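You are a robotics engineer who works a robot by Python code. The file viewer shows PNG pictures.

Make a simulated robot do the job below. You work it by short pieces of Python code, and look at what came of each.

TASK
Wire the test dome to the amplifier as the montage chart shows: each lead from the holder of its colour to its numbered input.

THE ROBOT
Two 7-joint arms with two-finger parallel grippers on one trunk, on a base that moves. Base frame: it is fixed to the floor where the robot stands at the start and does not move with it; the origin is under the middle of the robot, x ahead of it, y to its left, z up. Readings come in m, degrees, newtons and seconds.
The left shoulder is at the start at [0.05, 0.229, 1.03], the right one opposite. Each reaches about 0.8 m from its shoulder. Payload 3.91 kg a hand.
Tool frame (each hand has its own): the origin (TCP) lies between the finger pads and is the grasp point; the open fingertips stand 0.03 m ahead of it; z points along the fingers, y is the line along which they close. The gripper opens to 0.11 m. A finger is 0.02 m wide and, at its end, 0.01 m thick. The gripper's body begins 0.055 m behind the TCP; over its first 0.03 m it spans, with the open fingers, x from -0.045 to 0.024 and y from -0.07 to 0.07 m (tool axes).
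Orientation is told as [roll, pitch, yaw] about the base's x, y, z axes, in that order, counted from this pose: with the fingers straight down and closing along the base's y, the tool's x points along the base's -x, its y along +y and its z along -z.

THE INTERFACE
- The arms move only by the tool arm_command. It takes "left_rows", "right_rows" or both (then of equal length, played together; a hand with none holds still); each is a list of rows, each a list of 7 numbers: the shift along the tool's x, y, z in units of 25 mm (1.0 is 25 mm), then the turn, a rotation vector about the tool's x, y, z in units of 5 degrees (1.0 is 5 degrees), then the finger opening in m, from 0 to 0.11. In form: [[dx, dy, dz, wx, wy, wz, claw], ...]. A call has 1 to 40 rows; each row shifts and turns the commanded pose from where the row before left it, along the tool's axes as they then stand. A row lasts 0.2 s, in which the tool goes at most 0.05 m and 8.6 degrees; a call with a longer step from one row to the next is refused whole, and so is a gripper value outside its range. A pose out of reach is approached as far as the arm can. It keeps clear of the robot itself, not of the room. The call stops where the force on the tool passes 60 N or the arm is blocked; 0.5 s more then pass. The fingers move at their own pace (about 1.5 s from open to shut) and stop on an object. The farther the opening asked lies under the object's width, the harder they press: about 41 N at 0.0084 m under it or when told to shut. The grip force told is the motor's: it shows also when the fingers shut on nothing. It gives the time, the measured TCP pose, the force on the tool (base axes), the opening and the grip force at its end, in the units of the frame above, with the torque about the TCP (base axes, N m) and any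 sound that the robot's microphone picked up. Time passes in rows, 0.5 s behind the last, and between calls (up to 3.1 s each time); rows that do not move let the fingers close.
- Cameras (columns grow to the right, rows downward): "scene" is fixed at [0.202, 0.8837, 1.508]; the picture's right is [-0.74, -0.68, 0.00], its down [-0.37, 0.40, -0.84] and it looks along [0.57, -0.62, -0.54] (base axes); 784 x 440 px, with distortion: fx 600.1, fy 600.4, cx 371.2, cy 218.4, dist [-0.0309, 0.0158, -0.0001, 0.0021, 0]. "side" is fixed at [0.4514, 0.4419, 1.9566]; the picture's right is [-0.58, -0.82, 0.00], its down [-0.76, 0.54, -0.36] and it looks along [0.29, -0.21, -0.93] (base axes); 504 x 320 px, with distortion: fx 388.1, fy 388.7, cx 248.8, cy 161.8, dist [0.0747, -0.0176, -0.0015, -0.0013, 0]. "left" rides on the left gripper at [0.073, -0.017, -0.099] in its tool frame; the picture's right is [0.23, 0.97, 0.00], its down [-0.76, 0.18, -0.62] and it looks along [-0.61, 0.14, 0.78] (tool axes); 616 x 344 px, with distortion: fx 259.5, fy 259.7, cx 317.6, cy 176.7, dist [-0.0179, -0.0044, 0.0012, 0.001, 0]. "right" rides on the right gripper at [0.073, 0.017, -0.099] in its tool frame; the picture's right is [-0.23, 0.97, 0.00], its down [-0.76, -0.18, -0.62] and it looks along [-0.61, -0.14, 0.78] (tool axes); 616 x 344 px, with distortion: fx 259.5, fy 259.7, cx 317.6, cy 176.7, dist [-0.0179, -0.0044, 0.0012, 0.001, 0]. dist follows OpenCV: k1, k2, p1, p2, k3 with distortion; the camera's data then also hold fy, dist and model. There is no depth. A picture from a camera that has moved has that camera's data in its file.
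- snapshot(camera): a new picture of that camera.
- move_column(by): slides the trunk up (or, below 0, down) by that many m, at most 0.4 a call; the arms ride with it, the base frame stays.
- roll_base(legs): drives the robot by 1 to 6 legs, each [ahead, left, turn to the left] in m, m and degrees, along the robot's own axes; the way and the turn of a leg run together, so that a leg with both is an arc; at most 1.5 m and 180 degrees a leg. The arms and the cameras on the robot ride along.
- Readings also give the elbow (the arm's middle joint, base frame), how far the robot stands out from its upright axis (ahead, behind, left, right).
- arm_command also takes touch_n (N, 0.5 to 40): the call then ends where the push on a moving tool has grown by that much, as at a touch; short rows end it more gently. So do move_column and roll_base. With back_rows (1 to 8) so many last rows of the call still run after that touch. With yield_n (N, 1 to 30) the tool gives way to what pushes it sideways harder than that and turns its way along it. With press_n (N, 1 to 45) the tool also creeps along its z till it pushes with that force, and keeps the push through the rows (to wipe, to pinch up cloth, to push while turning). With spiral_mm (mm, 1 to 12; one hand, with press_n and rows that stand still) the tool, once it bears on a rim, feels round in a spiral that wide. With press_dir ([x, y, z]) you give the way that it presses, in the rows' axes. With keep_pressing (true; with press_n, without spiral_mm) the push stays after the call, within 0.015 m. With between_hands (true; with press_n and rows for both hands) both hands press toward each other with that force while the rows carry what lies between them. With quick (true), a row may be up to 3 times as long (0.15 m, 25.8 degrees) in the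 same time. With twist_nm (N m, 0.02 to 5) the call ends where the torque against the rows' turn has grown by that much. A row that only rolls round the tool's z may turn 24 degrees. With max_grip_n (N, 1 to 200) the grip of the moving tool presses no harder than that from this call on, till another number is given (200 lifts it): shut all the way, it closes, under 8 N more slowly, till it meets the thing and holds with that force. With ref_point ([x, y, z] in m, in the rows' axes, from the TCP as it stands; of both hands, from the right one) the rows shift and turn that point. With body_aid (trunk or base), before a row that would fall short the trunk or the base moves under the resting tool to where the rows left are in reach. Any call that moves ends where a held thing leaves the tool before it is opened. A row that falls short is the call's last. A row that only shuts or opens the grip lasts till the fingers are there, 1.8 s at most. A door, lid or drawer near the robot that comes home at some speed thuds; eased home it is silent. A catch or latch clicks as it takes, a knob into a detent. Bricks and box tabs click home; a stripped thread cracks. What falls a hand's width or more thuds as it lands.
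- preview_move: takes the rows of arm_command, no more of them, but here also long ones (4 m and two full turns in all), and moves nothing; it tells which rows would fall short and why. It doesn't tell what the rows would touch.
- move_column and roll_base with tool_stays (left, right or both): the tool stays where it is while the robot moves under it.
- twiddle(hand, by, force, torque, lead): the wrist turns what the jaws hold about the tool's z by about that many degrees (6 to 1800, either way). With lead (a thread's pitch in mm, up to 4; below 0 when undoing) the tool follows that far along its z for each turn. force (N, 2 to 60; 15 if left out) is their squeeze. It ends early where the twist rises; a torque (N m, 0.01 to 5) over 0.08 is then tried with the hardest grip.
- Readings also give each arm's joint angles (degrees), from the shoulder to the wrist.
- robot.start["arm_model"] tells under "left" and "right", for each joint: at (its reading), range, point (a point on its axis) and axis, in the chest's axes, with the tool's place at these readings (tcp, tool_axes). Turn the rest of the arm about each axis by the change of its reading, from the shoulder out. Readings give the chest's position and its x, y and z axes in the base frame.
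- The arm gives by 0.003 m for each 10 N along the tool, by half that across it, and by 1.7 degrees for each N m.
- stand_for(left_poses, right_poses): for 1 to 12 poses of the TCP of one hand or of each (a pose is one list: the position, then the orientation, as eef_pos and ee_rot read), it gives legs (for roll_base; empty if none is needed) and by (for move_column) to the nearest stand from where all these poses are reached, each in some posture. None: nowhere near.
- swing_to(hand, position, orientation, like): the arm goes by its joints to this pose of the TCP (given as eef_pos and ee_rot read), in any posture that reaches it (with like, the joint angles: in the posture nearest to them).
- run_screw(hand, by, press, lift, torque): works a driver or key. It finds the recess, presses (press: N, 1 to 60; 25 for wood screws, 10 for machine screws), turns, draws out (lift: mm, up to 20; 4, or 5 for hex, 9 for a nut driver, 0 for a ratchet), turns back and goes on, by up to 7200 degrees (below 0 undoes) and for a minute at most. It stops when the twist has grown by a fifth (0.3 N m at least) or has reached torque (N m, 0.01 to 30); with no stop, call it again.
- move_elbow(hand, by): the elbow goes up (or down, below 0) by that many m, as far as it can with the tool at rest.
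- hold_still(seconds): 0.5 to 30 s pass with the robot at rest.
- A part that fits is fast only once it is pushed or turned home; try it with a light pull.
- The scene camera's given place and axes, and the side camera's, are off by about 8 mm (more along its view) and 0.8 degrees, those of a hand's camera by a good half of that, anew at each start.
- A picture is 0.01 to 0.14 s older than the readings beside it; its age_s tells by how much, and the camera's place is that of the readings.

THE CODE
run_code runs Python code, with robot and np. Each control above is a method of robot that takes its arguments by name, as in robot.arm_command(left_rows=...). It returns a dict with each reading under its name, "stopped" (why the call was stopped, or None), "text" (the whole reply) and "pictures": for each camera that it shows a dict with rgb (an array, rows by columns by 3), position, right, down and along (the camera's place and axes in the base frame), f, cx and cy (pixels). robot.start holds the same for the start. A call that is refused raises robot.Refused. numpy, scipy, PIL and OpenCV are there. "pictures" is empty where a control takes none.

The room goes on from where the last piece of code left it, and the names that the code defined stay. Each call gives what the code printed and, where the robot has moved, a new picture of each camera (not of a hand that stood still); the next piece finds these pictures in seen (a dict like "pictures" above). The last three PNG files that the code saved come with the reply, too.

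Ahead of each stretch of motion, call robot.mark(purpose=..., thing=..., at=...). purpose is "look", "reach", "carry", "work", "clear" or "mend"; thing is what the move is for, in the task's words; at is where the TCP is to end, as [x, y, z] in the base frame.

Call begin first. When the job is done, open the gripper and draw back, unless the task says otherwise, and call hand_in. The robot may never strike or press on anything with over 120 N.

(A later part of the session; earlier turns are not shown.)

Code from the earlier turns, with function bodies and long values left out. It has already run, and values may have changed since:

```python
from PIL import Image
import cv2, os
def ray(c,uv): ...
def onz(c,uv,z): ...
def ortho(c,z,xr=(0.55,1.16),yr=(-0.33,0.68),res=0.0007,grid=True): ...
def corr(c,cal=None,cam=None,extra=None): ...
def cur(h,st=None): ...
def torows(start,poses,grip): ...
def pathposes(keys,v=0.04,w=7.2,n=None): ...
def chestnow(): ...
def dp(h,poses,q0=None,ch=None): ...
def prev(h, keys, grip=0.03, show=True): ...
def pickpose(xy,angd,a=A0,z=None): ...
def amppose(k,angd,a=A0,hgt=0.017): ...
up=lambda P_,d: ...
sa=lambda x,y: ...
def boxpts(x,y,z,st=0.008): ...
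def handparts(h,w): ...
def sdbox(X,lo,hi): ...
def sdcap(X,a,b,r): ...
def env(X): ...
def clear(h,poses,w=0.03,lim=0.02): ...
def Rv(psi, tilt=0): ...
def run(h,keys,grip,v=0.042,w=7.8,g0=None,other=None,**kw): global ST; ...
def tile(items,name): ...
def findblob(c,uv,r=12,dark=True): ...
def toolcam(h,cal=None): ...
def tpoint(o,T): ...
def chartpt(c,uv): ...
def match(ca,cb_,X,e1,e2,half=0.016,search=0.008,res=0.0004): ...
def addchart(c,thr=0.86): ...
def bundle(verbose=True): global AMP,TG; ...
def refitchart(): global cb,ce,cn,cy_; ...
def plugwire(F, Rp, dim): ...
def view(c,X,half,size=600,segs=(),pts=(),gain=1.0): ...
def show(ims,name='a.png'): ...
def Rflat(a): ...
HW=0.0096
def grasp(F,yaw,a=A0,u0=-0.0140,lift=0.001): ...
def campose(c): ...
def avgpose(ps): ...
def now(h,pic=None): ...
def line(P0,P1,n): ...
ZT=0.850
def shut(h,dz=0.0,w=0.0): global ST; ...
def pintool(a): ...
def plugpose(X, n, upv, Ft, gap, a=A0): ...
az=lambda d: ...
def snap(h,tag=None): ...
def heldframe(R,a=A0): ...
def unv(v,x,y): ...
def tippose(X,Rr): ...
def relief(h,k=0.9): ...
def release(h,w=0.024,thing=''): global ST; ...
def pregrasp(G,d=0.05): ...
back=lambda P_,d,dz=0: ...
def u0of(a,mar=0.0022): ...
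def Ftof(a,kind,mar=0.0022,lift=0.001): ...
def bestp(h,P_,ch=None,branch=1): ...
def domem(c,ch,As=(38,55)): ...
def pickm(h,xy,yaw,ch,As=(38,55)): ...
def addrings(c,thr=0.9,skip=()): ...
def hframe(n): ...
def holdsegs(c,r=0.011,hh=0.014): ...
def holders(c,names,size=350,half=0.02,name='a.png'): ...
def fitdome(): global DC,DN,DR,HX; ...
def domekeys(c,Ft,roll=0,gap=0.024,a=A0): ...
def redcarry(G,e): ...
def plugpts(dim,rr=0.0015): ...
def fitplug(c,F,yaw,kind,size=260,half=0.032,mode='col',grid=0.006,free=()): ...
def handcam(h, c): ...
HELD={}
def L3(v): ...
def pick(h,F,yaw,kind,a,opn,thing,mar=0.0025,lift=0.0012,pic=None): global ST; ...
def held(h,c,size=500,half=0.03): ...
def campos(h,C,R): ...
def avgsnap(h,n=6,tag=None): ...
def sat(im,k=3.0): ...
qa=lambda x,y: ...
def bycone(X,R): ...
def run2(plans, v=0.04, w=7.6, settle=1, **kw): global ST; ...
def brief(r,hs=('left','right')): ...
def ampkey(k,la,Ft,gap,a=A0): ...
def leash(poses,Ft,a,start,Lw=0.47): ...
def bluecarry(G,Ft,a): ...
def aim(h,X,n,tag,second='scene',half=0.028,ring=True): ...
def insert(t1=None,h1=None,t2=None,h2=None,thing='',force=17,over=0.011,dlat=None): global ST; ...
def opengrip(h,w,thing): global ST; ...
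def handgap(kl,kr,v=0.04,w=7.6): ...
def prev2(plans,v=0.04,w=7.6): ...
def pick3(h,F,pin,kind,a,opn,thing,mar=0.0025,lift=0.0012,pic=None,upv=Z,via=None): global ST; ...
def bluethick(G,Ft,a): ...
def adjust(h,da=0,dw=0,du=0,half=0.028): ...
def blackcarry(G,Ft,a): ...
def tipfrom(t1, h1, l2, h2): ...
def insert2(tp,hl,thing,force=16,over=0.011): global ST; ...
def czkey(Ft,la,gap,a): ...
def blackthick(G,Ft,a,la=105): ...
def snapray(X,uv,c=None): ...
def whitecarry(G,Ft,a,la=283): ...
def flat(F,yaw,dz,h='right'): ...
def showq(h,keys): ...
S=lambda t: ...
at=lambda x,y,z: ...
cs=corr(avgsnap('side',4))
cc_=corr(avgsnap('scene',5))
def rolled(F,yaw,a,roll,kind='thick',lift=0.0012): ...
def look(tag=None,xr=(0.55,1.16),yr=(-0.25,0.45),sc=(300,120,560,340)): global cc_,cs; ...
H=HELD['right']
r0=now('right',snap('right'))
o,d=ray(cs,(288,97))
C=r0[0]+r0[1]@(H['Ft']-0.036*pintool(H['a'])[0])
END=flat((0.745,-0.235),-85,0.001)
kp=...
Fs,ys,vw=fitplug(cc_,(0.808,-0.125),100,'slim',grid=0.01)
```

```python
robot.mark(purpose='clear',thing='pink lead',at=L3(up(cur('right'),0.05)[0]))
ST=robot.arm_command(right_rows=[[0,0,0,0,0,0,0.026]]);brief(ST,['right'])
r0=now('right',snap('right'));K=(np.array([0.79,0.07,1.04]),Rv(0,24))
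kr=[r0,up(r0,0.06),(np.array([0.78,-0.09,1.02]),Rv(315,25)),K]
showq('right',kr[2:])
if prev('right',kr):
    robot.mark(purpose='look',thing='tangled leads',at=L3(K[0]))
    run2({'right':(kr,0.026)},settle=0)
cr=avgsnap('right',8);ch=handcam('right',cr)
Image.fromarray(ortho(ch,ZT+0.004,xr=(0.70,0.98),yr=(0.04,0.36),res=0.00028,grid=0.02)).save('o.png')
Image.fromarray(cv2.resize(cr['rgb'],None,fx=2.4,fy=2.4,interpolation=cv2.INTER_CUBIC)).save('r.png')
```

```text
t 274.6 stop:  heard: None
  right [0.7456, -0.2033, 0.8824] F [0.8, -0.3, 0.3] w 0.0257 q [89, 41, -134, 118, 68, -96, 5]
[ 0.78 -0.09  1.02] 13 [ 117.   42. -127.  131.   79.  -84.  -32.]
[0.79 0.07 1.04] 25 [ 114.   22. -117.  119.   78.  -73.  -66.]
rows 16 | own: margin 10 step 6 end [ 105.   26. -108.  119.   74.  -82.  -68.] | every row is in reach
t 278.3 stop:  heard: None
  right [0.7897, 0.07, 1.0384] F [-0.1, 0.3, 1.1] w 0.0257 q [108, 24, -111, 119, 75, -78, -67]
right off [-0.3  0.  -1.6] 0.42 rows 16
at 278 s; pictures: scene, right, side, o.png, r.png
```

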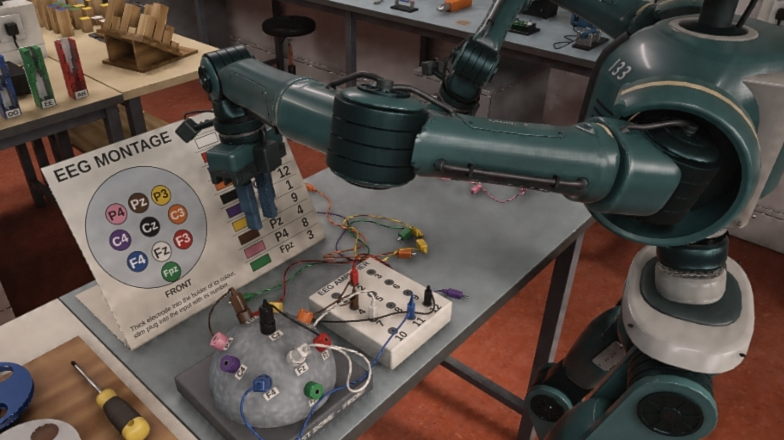

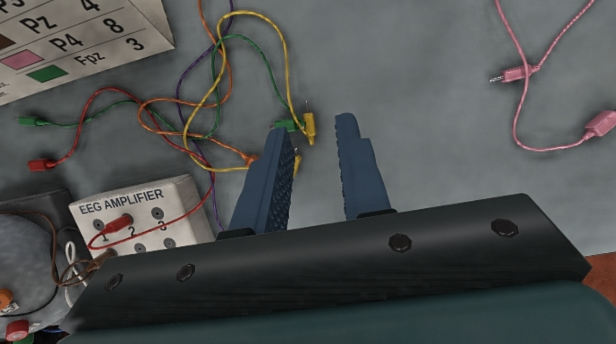

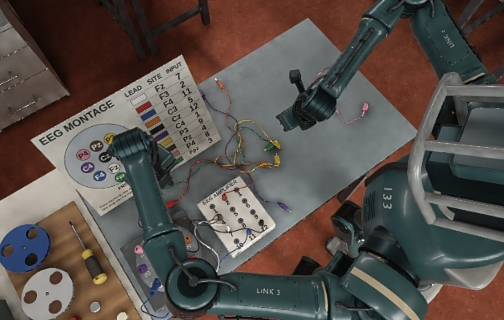

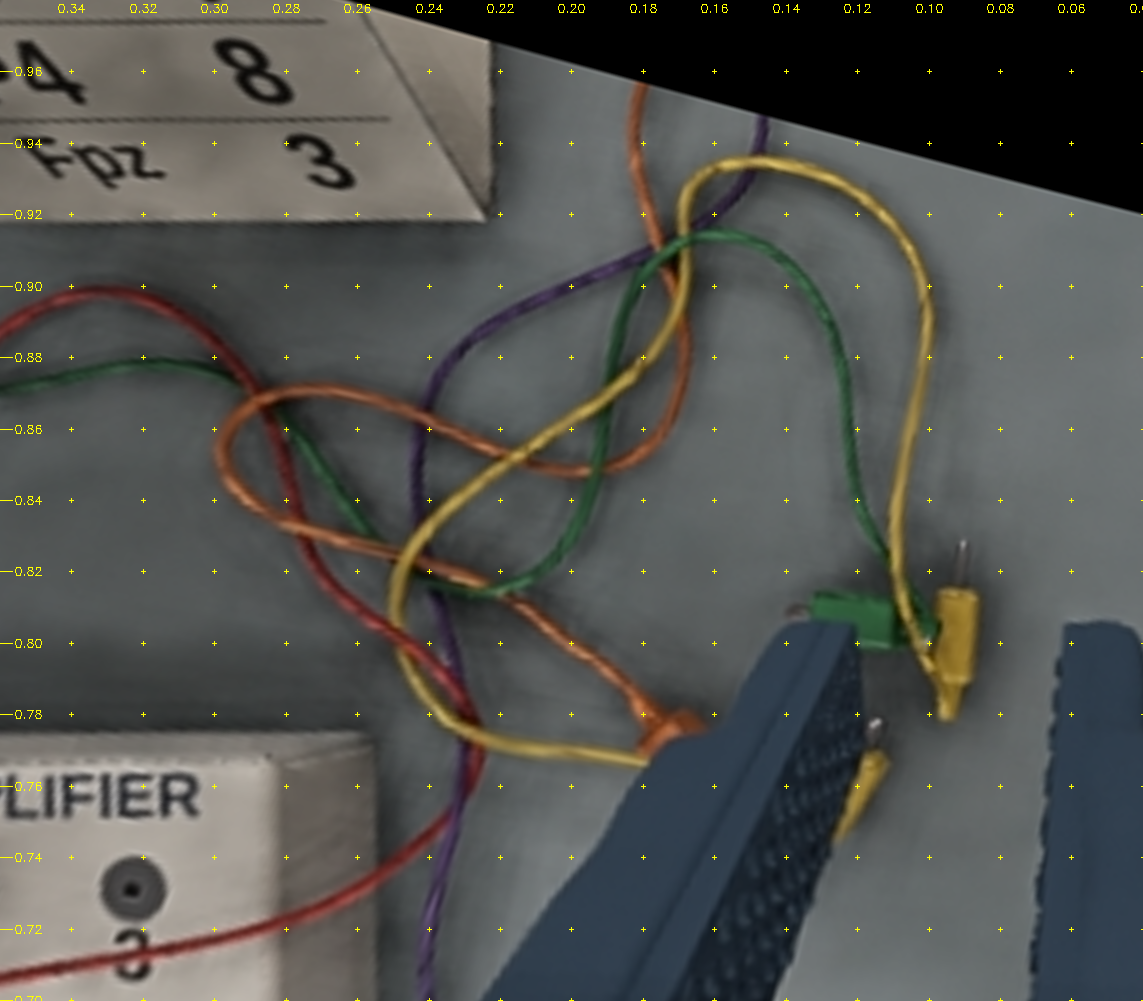

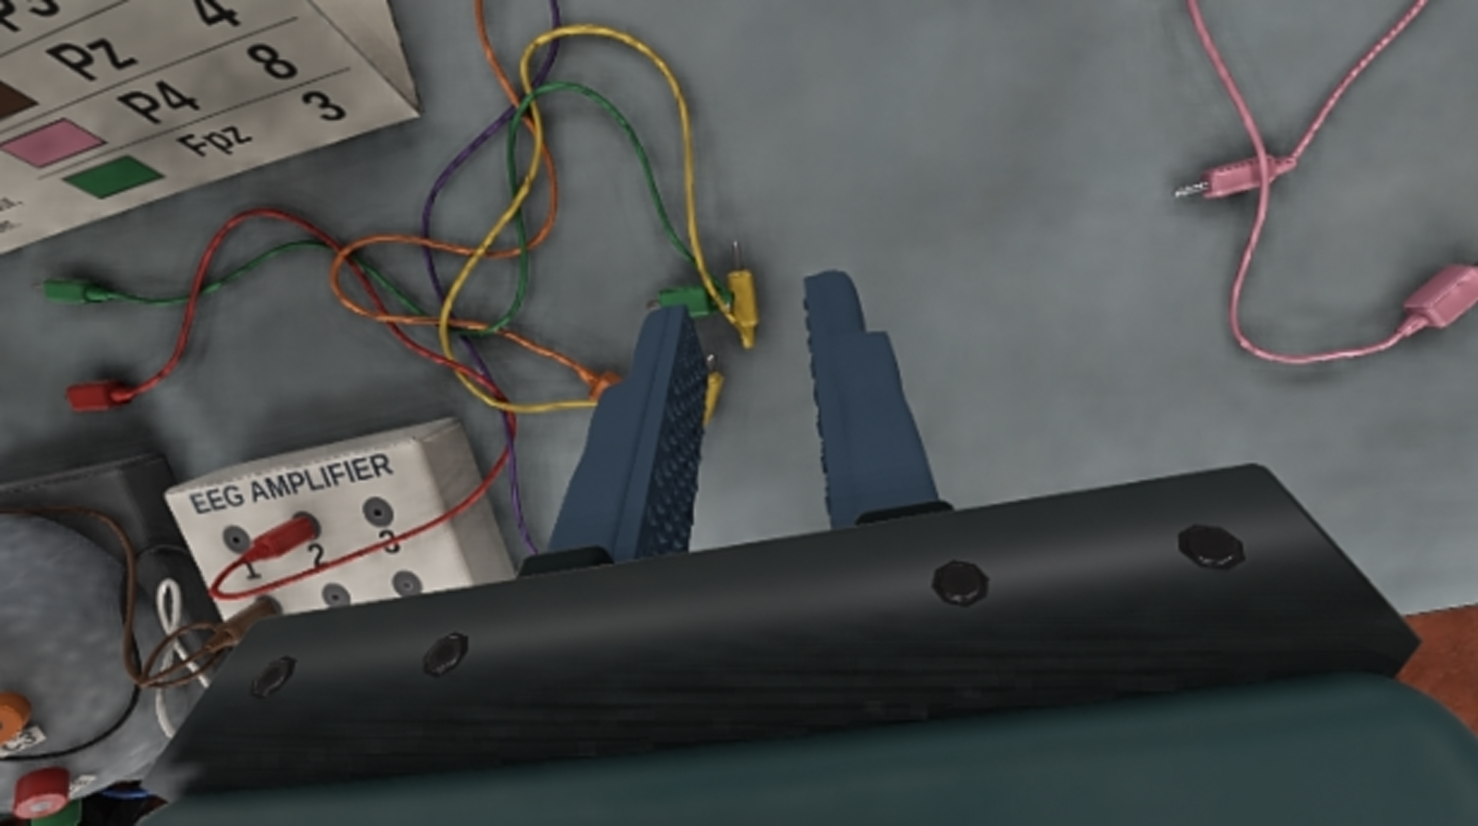

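```python
cs=corr(avgsnap('side',6));cc_=corr(avgsnap('scene',6))
Fu,yu,v1=fitplug(cc_,(0.62,0.19),190,'slim',grid=0.008)
Fy,yy,v2=fitplug(cc_,(0.768,0.115),-25,'thick',grid=0.005)
Fg,yg,v3=fitplug(cc_,(0.808,0.132),85,'thick',grid=0.005)
show([v1,v2,v3])
for h,br in (('right',-1),('right',1),('left',1),('left',-1)):
    for a in (38,48,58,70,90):
        g=grasp(Fu,yu,a,u0of(min(a,89),0.0025),0.0012);m,q=bestp(h,g,None,br);print(h,br,a,round(m),None if q is None else q.round(),clear(h,[g],0.022,0.012))
```

```text
fit [0.618  0.1892 0.8551] yaw 200.9 moved [-2.  -0.8  0. ] 
fit [0.77   0.1144 0.857 ] yaw -32.0 moved [ 2.  -0.6  0. ] 
fit [0.8098 0.1211 0.857 ] yaw 78.0 moved [  1.8 -10.9   0. ] 
right -1 38 10 [  62.  -13.  -92.   45.  110. -105.   55.] body-amp -2@0 tip-table 1@0 fing-amp 10@0
right -1 48 16 [ 64.  -7. -93.  59. 105. -97.  63.] tip-table 1@0 body-amp 7@0
right -1 58 19 [ 62.  -4. -88.  71.  92. -95.  71.] tip-table 1@0
right -1 70 22 [ 62.  -1. -89.  83.  82. -92.  79.] tip-table 1@0
right -1 90 24 [ 66.   1. -97.  98.  65. -87.  95.] tip-table 1@0
right 1 38 10 [  62.  -13.  -92.   45.  -70.  105. -125.] body-amp -2@0 tip-table 1@0 fing-amp 10@0
right 1 48 16 [  64.   -7.  -93.   59.  -75.   97. -117.] tip-table 1@0 body-amp 7@0
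right 1 58 19 [  62.   -4.  -88.   71.  -88.   95. -109.] tip-table 1@0
right 1 70 22 [  62.   -1.  -89.   83.  -98.   92. -101.] tip-table 1@0
right 1 90 24 [  66.    1.  -97.   98. -115.   87.  -85.] tip-table 1@0
left 1 38 29 [  79.   20. -118.   79.  -48.   85. -128.] body-amp -2@0 tip-table 1@0 fing-amp 10@0
left 1 48 34 [  77.   25. -111.   89.  -62.   81. -119.] tip-table 1@0 body-amp 7@0
left 1 58 36 [  80.   27. -111.   98.  -71.   74. -111.] tip-table 1@0
left 1 70 35 [  75.   31. -104.  109.  -89.   76.  -98.] tip-table 1@0
left 1 90 21 [  59.   34.  -90.  123. -122.   89.  -86.] tip-table 1@0
left -1 38 29 [  79.   20. -118.   79.  132.  -85.   52.] body-amp -2@0 tip-table 1@0 fing-amp 10@0
left -1 48 34 [  77.   25. -111.   89.  118.  -81.   61.] tip-table 1@0 body-amp 7@0
left -1 58 36 [  80.   27. -111.   98.  109.  -74.   69.] tip-table 1@0
left -1 70 35 [  75.   31. -104.  109.   91.  -76.   82.] tip-table 1@0
left -1 90 21 [ 59.  34. -90. 123.  58. -89.  94.] tip-table 1@0
at 278 s; pictures: a.png
```

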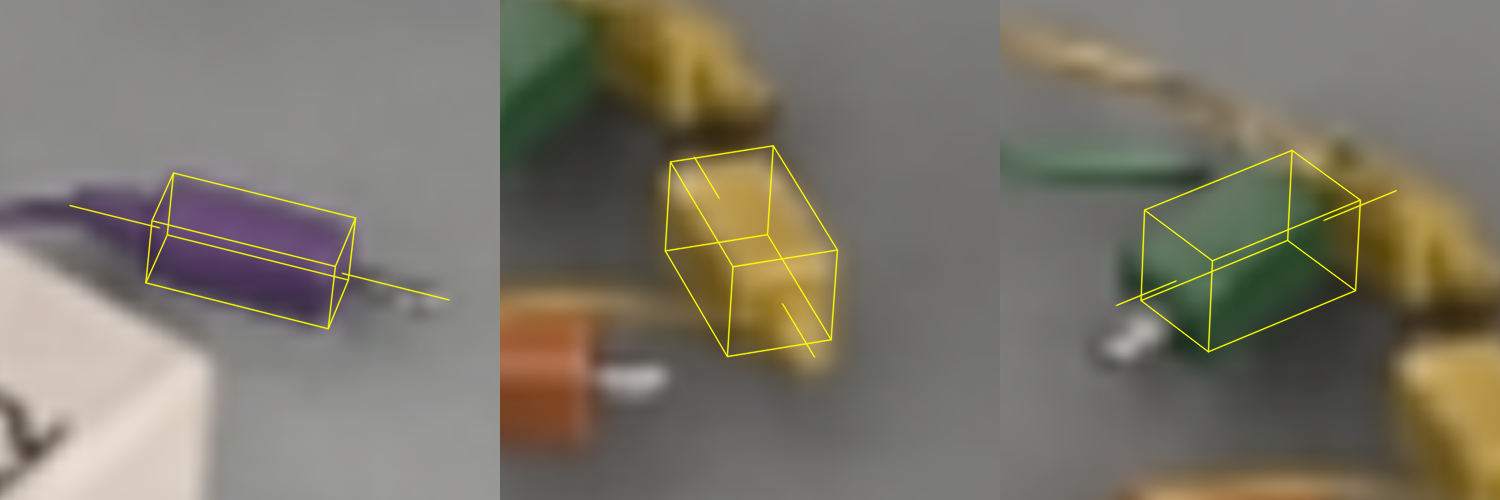

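```python
def tgrasp(C,psi,tilt=0,lift=0.002):
    R=Rv(psi,tilt);tip=np.array([C[0],C[1],ZT+lift+HW*abs(np.sin(np.radians(tilt)))]);return tip-R@[0,0,0.03],R
def tpick(h,G,opn,thing,wd,pic=None,purpose='reach'):
    global ST
    s0=now(h,pic);po=pathposes([s0,up(G,0.018),G],v=0.012,w=4);print('clear:',clear(h,po,opn,0.012))
    robot.mark(purpose=purpose,thing=thing,at=L3(G[0]))
    ST=robot.arm_command(**{h+'_rows':torows(s0,po,opn)+[[0,0,0,0,0,0,opn],[0,0,0,0,0,0,0.0]]});brief(ST,[h])
    return (not ST['stopped']) and abs(ST[h+'_width']-wd)<0.002
G=tgrasp((0.809,0.125),262);PG=(G[0]+[0,0.012,0.05],G[1]);r0=now('right',cr)
kr=[r0,(np.array([0.80,0.11,1.0]),Rv(305,10)),PG]
if prev('right',kr):
    robot.mark(purpose='reach',thing='green lead, thick electrode',at=L3(PG[0]))
    run2({'right':(kr,0.026)})
cr=avgsnap('right',5);ch=handcam('right',cr)
Image.fromarray(ortho(ch,ZT+0.007,xr=(0.72,0.88),yr=(0.05,0.2),res=0.0002,grid=0.01)).save('o.png')
Fg,yg,v3=fitplug(ch,(0.808,0.130),82,'thick',grid=0.005);Fy,yy,v2=fitplug(ch,Fy,yy,'thick',grid=0.003);show([v3,v2])
```

```text
rows 16 | own: margin 31 step 5 end [  91.   14. -110.   87.   92.  -70.    7.] | every row is in reach
t 281.9 stop:  heard: None
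  right [0.8095, 0.1348, 0.9331] F [-0.7, 0.2, -1.0] w 0.0257 q [88, 14, -107, 87, 90, -72, 6]
right off [ 0.5 -2.2  1.1] 0.41 rows 17
fit [0.8071 0.1258 0.857 ] yaw 89.8 moved [-0.9 -4.2  0. ] 
fit [0.7702 0.1173 0.857 ] yaw -30.1 moved [0.2 2.9 0. ]
at 282 s; pictures: scene, right, side, o.png, a.png
```

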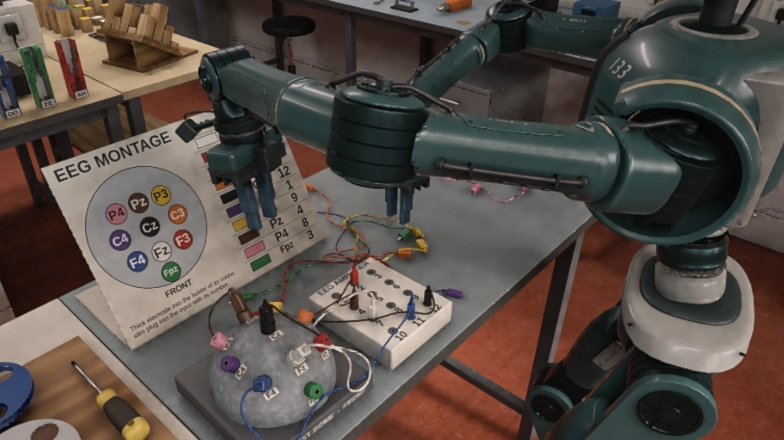

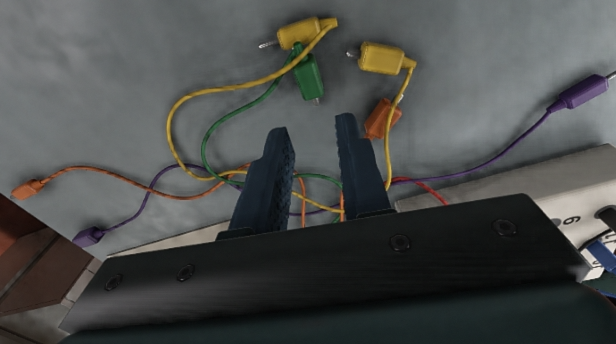

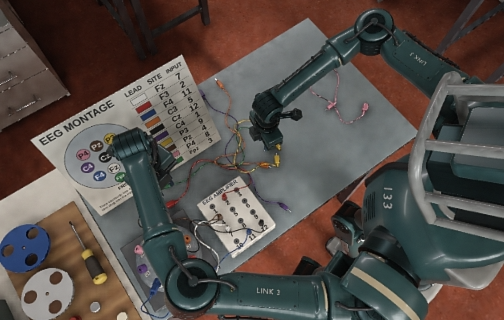

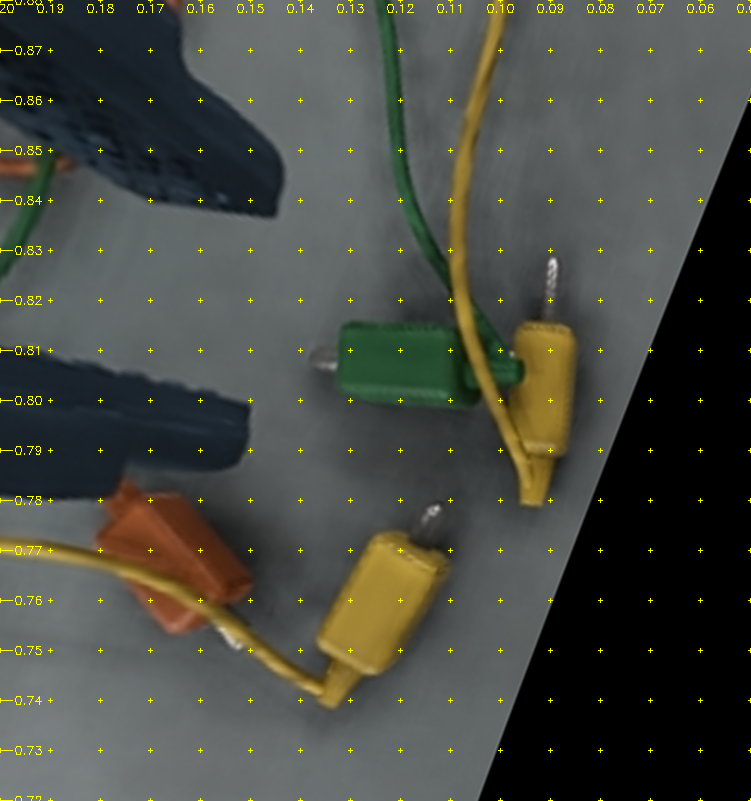

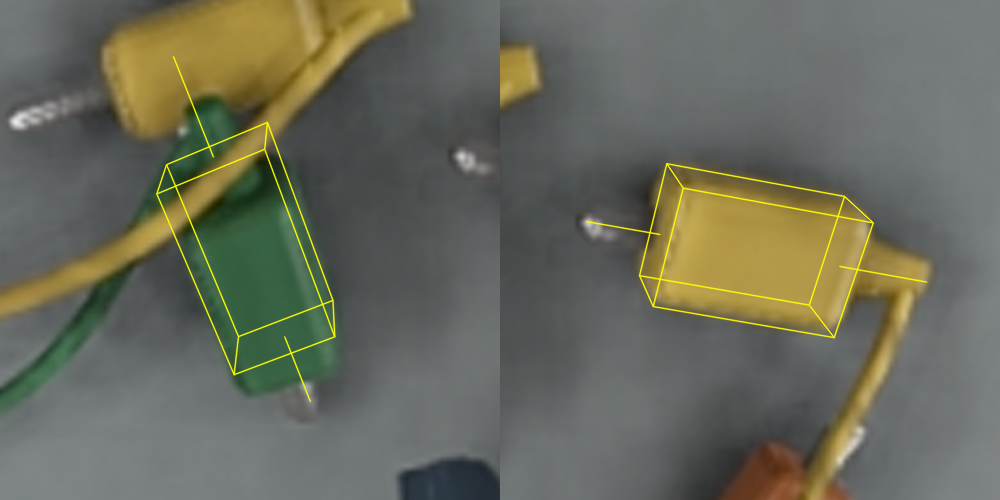

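```python
G=tgrasp((0.8078,0.1268),269,0,0.0035)
ok=tpick('right',G,0.023,'green lead, thick electrode',0.014,pic=cr);print(ok)
r0=now('right',snap('right'))
E=tgrasp((0.985,0.035),30,0,0.006)
kr=[r0,(r0[0]+[0.003,0.018,0.003],r0[1]),(r0[0]+[0.012,0.034,0.03],Rv(275)),(np.array([0.87,0.145,0.99]),Rv(305)),(np.array([0.96,0.10,0.985]),Rv(345)),(np.array([0.99,0.055,0.93]),Rv(15)),E]
showq('right',kr);print(clear('right',pathposes(kr),0.014,0.03));prev('right',kr,0.0)
```

```text
clear: tip-table 3@6
t 284.4 stop:  heard: None
  right [0.8071, 0.126, 0.884] F [0.2, -0.4, 0.1] w 0.0137 q [84, 14, -111, 85, 86, -66, 0]
True
[0.807 0.127 0.884] 39 [  81.   16. -105.   86.   82.  -71.   -0.]
[0.81  0.145 0.887] 37 [ 75.  14. -97.  82.  77. -77.  -2.]
[0.819 0.161 0.914] 34 [ 78.  11. -96.  79.  80. -80.  -9.]
[0.87  0.145 0.99 ] 35 [  92.   13. -101.   74.   95.  -80.  -48.]
[0.96  0.1   0.985] 35 [  92.   12. -105.   55.  100.  -79. -107.]
[0.99  0.055 0.93 ] 26 [  81.   16.  -93.   48.   87.  -80. -146.]
[0.985 0.035 0.886] 11 [  80.   17. -103.   50.   93.  -72. -161.]
tip-table 6@19
rows 20 | own: margin 10 step 10 end [  80.   17. -103.   50.   93.  -72. -161.] | every row is in reach
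at 284 s; pictures: scene, right, side
```

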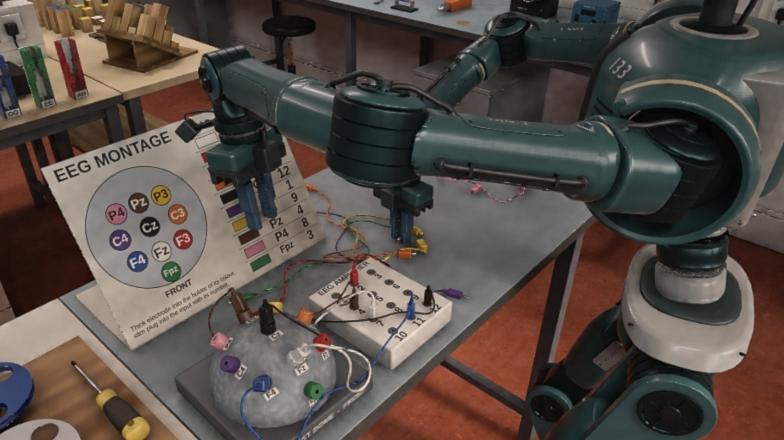

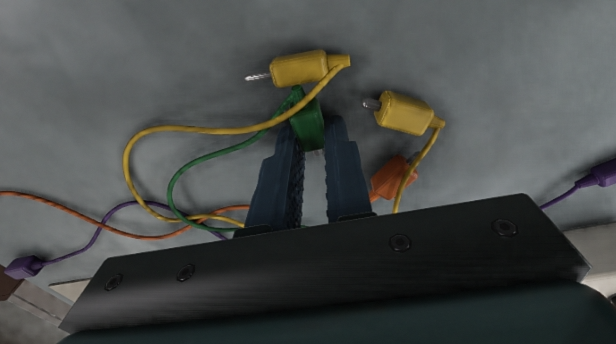

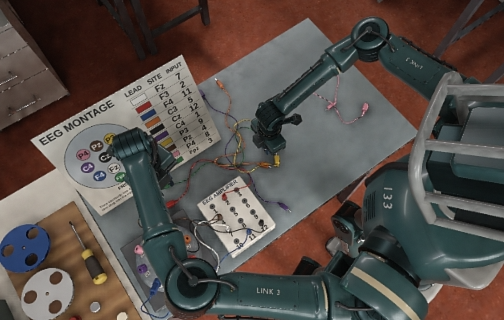

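```python
def tipat(X,R): return np.array(X)-R@[0,0,0.03],R
E=tgrasp((1.0,0.09),12,-22,0.003)
kr=[r0,tipat((0.809,0.137,0.860),Rv(269,-22)),tipat((0.813,0.162,0.877),Rv(272,-38)),tipat((0.86,0.165,0.95),Rv(295,-30)),tipat((0.95,0.13,0.95),Rv(335,-22)),tipat((1.0,0.10,0.90),Rv(3,-22)),E]
showq('right',kr);print(clear('right',pathposes(kr),0.014,0.03))
if prev('right',kr,0.0):
    robot.mark(purpose='carry',thing='green lead, electrode out of the yellow loop',at=L3(E[0]))
    run2({'right':(kr,0.0)},v=0.025)
look()
```

```text
[0.807 0.127 0.884] 39 [  81.   16. -105.   86.   82.  -71.   -0.]
[0.809 0.126 0.888] 47 [ 71.  30. -95.  97.  73. -56.  -4.]
[0.814 0.144 0.901] 47 [ 70.  34. -96.  97.  80. -38. -15.]
[0.866 0.151 0.976] 48 [ 82.  25. -93.  78. 108. -63. -53.]
[0.96  0.125 0.978] -1 None
[1.011 0.101 0.928] -1 None
[1.011 0.092 0.884] -1 None
tip-table 3@21 fing-table 29@21
rows 22 | own: none at 15 | right hand would fall short: row 16, 17, 18, 19, 20, 21 (row 16: joint 4 at its end (1 is at the shoulder); short by 0.009 m and 3.0 degrees; no clear posture reaches the last pose from here; it does with the base 0.1 m ahead and 0.0 to the left and the trunk moved by -0.15; with body_aid the robot looks for a place from which t
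at 284 s; pictures: scene, side, o.png, s.png
```

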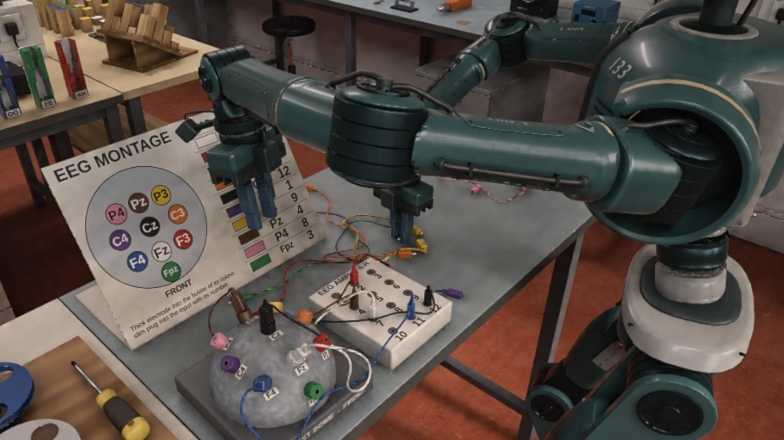

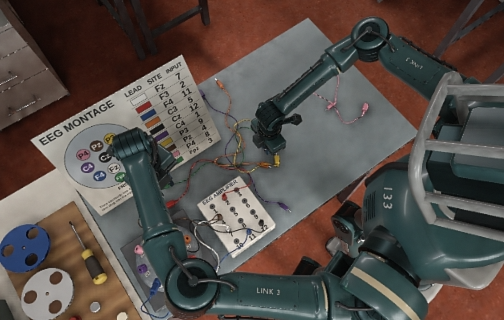

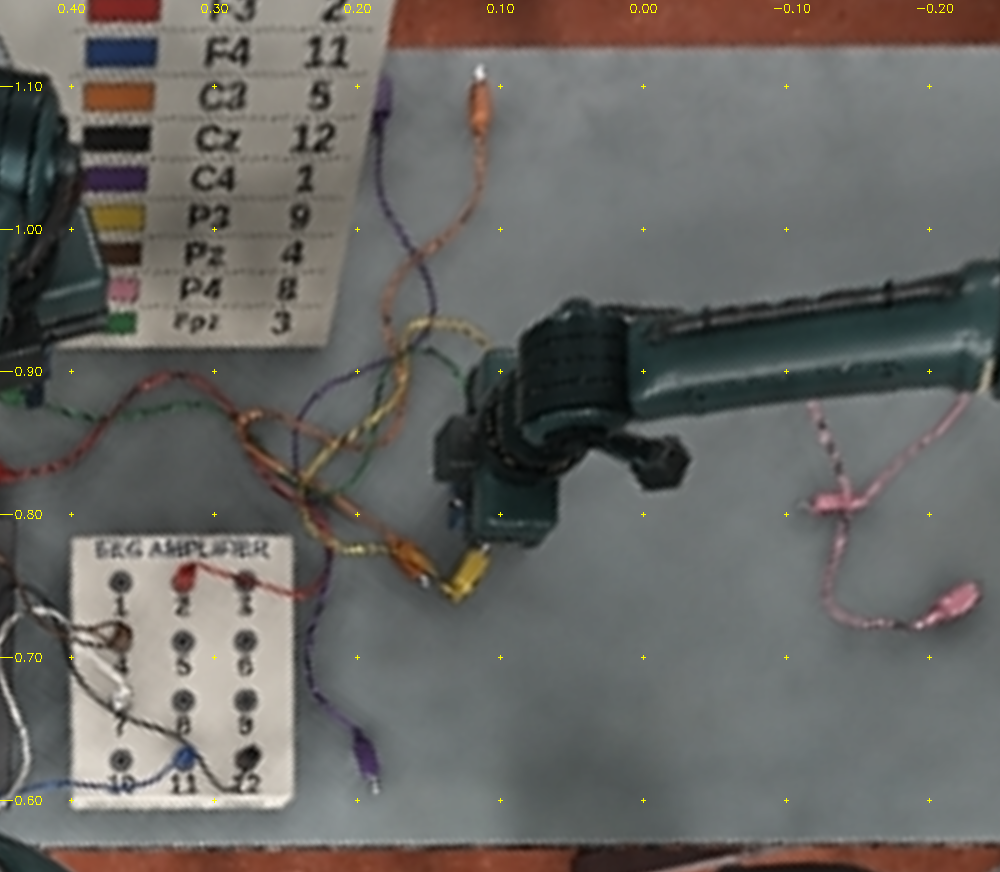

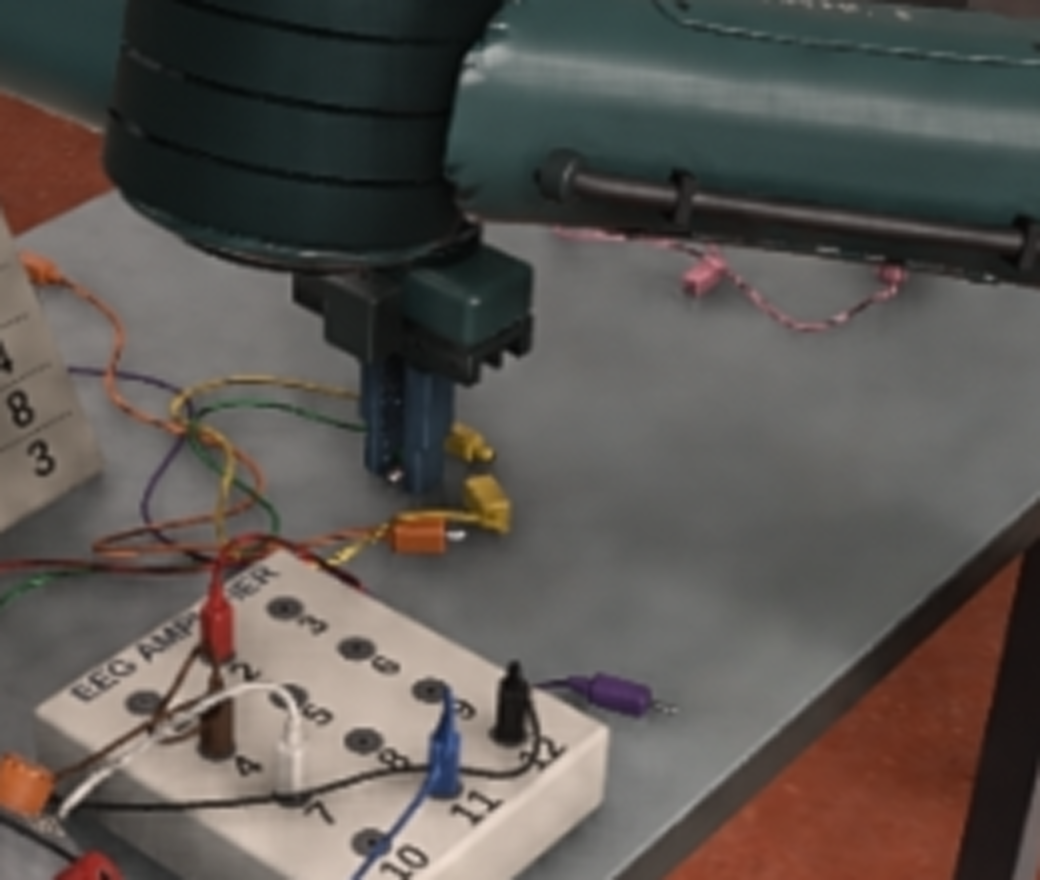

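```python
E=tgrasp((0.99,0.08),15,0,0.004)
kr=[r0,tipat((0.809,0.137,0.860),Rv(269,-22)),tipat((0.813,0.162,0.877),Rv(272,-36)),tipat((0.86,0.16,0.95),Rv(298,-18)),tipat((0.945,0.12,0.95),Rv(340,-2)),tipat((0.988,0.09,0.90),Rv(6,0)),E]
showq('right',kr);print(clear('right',pathposes(kr),0.014,0.03))
if prev('right',kr,0.0):
    robot.mark(purpose='carry',thing='green lead, electrode out of the yellow loop',at=L3(E[0]))
    run2({'right':(kr,0.0)},v=0.025)
    look()
```

```text
[0.807 0.127 0.884] 39 [  81.   16. -105.   86.   82.  -71.   -0.]
[0.809 0.126 0.888] 47 [ 71.  30. -95.  97.  73. -56.  -4.]
[0.814 0.144 0.901] 47 [ 71.  33. -96.  97.  79. -41. -13.]
[0.864 0.152 0.979] 43 [ 87.  20. -98.  77. 103. -68. -48.]
[0.946 0.12  0.98 ] 33 [  90.   10. -104.   54.  100.  -80. -101.]
[0.988 0.09  0.93 ] 26 [  90.    6. -120.   40.  114.  -70. -139.]
[0.99  0.08  0.884] 22 [  80.    6. -107.   35.   99.  -72. -150.]
tip-table 3@0
rows 23 | own: margin 22 step 10 end [  77.    7.  -96.   35.   89.  -75. -150.] | every row is in reach
t 289.6 stop:  heard: None
  right [0.9898, 0.0818, 0.883] F [-0.8, -0.1, 0.5] w 0.0137 q [79, 6, -103, 35, 95, -72, -149]
right off [-0.2  1.8 -1. ] 0.17 rows 24
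at 290 s; pictures: scene, right, side, o.png, s.png
```

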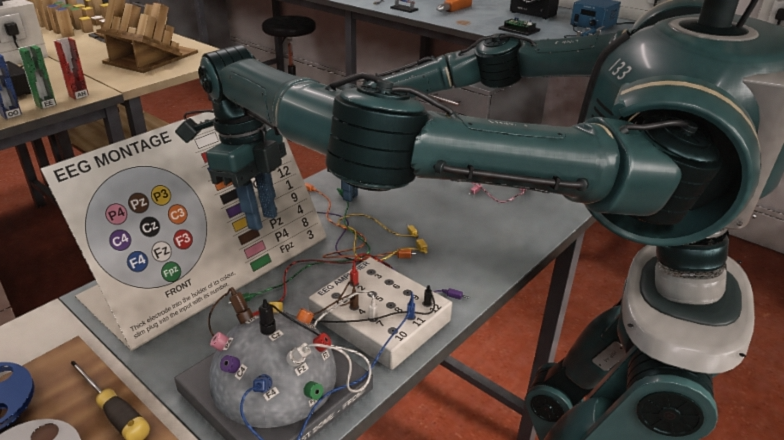

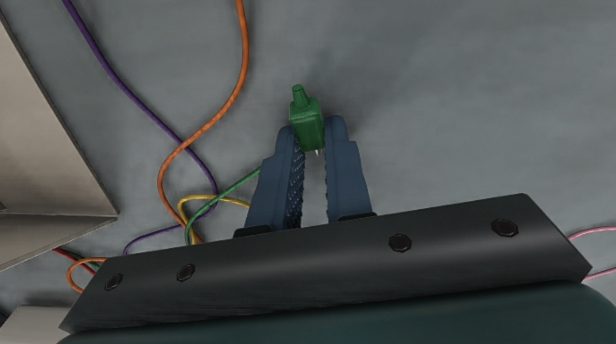

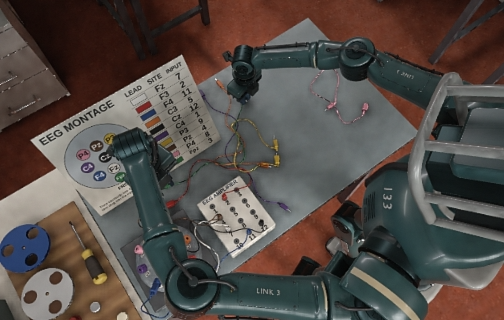

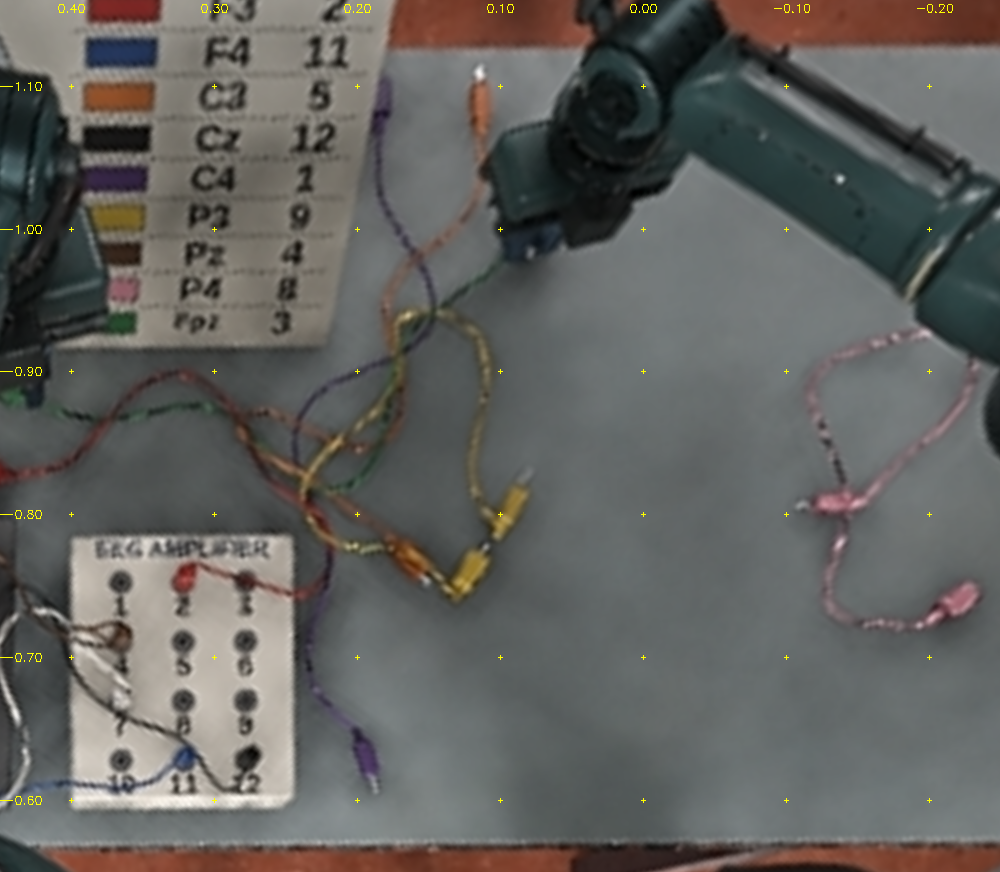

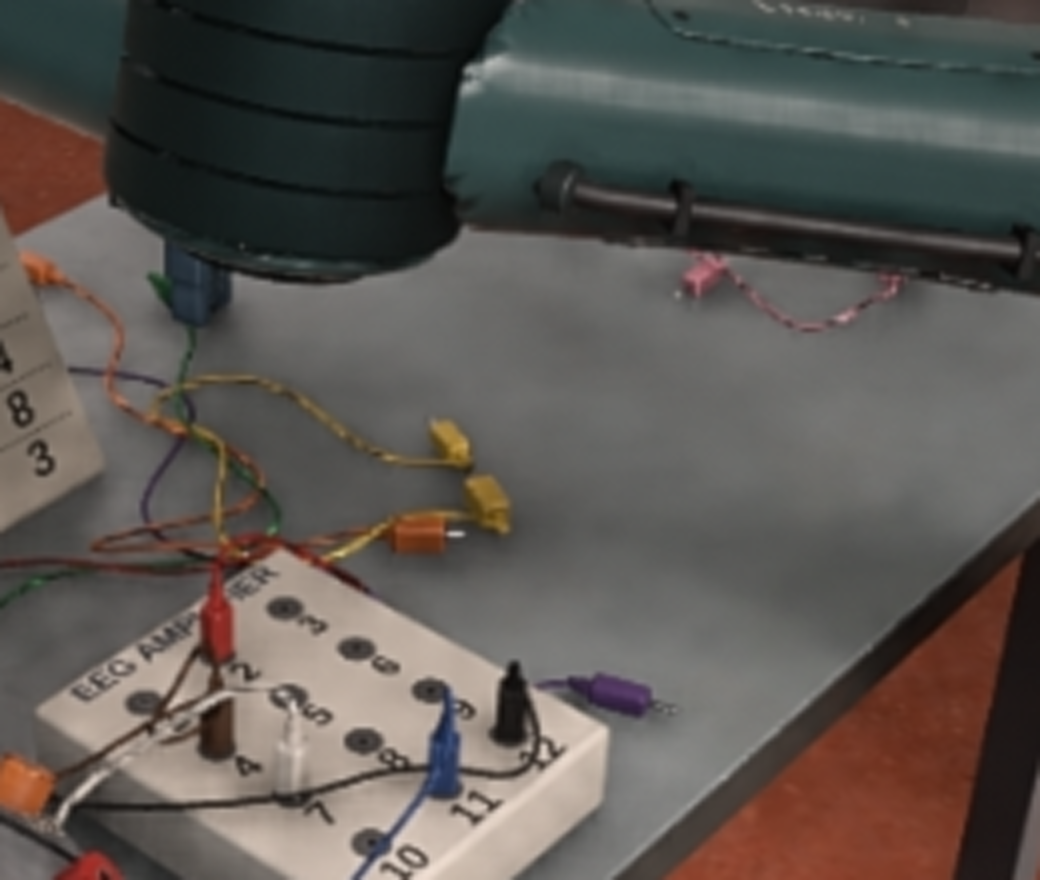

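```python
robot.mark(purpose='clear',thing='green lead',at=L3(up(cur('right'),0.05)[0]))
ST=robot.arm_command(right_rows=[[0,0,0,0,0,0,0.026]]);brief(ST,['right'])
r0=now('right',snap('right'));l0=now('left',snap('left'))
WR=(np.array([0.76,-0.10,1.01]),Rv(255,15))
kr=[r0,up(r0,0.05),(np.array([0.90,-0.04,1.0]),Rv(320,5)),WR]
Cy=Fy-0.009*az(yy);G=tgrasp(Cy,330,0,0.002);PG=up(G,0.055)
kl=[l0,(np.array([0.79,0.36,1.08]),Rv(0,-5)),(np.array([0.77,0.22,1.05]),Rv(342,0)),PG]
E=tgrasp((0.818,0.392),60,0,0.003)
showq('left',kl+[G,E]);showq('right',kr);print(clear('left',pathposes(kl)+[G,E],0.025,0.03),'gap',handgap(kl,kr))
if prev2({'left':kl,'right':kr}):
    robot.mark(purpose='reach',thing='yellow lead, thick electrode',at=L3(PG[0]))
    run2({'left':(kl,0.024),'right':(kr,0.024)})
    cl=avgsnap('left',5);ch=handcam('left',cl)
    Fy,yy,v2=fitplug(ch,Fy,yy,'thick',grid=0.003);show([v2,view(ch,Fy,0.06,500,gain=1.2)])
```

```text
t 290.2 stop:  heard: None
  right [0.9898, 0.0817, 0.883] F [-0.3, -0.4, -0.8] w 0.0259 q [79, 6, -103, 35, 95, -72, -149]
[0.81  0.45  1.075] 25 [ 112.   36. -122.   70.  -64.   87.   25.]
[0.79 0.36 1.08] 31 [ 112.   36. -115.   87.  -69.   84.   30.]
[0.77 0.22 1.05] 35 [ 109.   24. -112.  100.  -74.   74.   36.]
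[0.762 0.122 0.937] 34 [  84.   11. -101.   94.  -96.   78.   38.]
[0.762 0.122 0.882] 34 [  72.   11.  -97.   89. -107.   80.   35.]
[0.818 0.392 0.883] 43 [ 78.  36. -99.  75. -96.  72.  85.]
[0.99  0.082 0.883] 21 [  80.    6. -107.   35.   99.  -71. -150.]
[0.99  0.082 0.933] 26 [  83.   10.  -99.   42.   93.  -78. -146.]
[ 0.9  -0.04  1.  ] 37 [  99.   42. -109.   96.   90.  -78.  -70.]
[ 0.76 -0.1   1.01] 20 [ 112.   48. -123.  124.   97.  -84.   11.]
tip-table 2@12 fing-amp 14@13 tip-amp 21@13 fing-plate 24@13 gap 0.05266334335466581
every row is in reach
t 294.6 stop:  heard: None
  left [0.7643, 0.1205, 0.9386] F [0.3, 0.0, 0.0] w 0.0236 q [91, 8, -110, 93, -89, 69, 38]
  right [0.7593, -0.1004, 1.0106] F [-0.2, -0.4, 0.7] w 0.0246 q [102, 51, -111, 124, 92, -90, 11]
left off [ 1.8 -1.3  1.6] 0.24 rows 21
right off [-0.7 -0.4  0.6] 0.4 rows 21
fit [0.7694 0.116  0.857 ] yaw -31.8 moved [-0.8 -1.4  0. ]
at 295 s; pictures: scene, right, left, side, a.png
```

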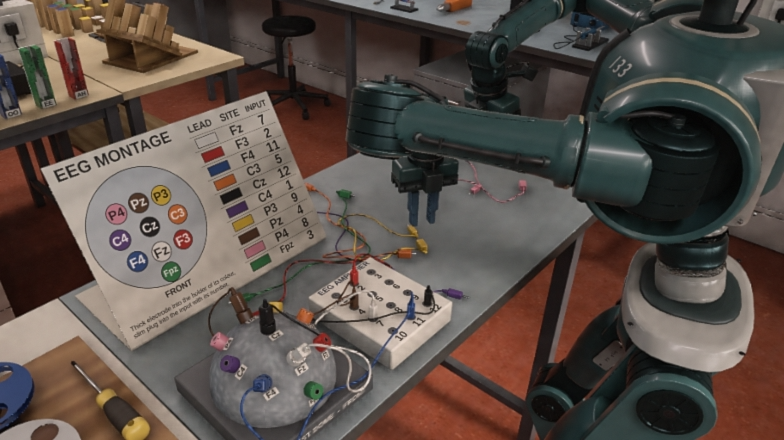

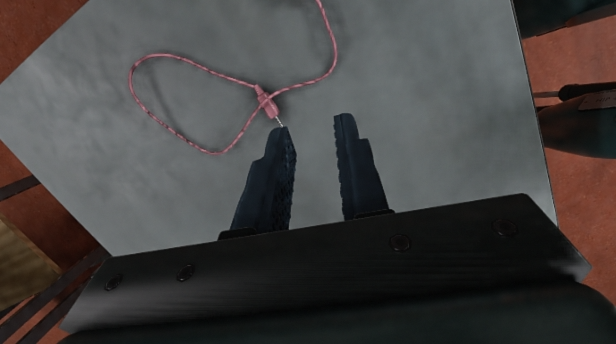

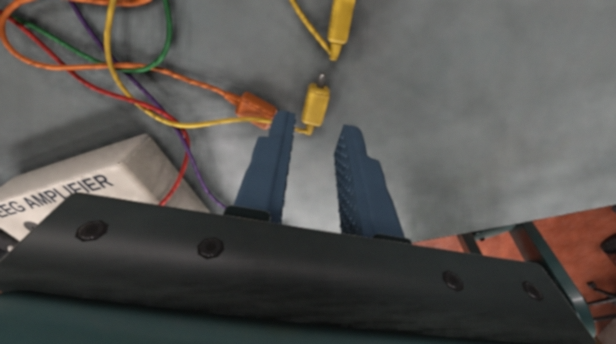

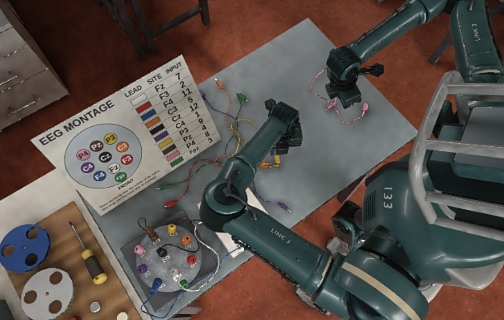

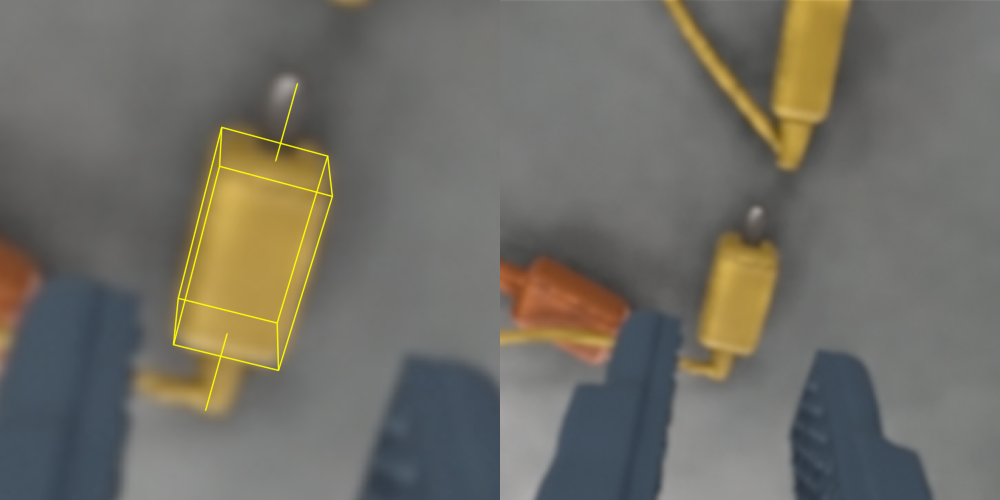

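```python
G=tgrasp(Fy-0.009*az(yy),yy+1,0,0.002)
ok=tpick('left',G,0.0215,'yellow lead, thick electrode',0.014,pic=cl);print(ok)
l0=now('left',snap('left'))
kl=[l0,tipat((0.763,0.128,0.885),l0[1]),tipat((0.765,0.185,0.965),Rv(350)),tipat((0.775,0.28,0.985),Rv(20)),tipat((0.803,0.365,0.935),Rv(48)),up(E,0.025),E]
print(clear('left',pathposes(kl),0.014,0.03))
if ok and prev('left',kl,0.0):
    robot.mark(purpose='carry',thing='yellow lead, electrode off the red wire',at=L3(E[0]))
    run2({'left':(kl,0.0)},v=0.025)
    look()
```

```text
clear: tip-table 2@6
t 296.8 stop:  heard: None
  left [0.7606, 0.122, 0.8812] F [0.0, 0.4, 0.5] w 0.0137 q [85, 6, -114, 89, -93, 65, 37]
True
tip-table 3@16 fing-amp 19@16 tip-amp 25@14 fing-plate 28@16
rows 17 | own: margin 27 step 5 end [  89.   32. -119.   75.  -83.   62.   85.] | every row is in reach
t 301.2 stop:  heard: None
  left [0.8193, 0.3921, 0.8847] F [-0.2, -0.5, -0.1] w 0.0138 q [87, 33, -115, 74, -85, 63, 84]
left off [1.3 0.1 1.7] 0.3 rows 21
at 301 s; pictures: scene, left, side, o.png, s.png
```

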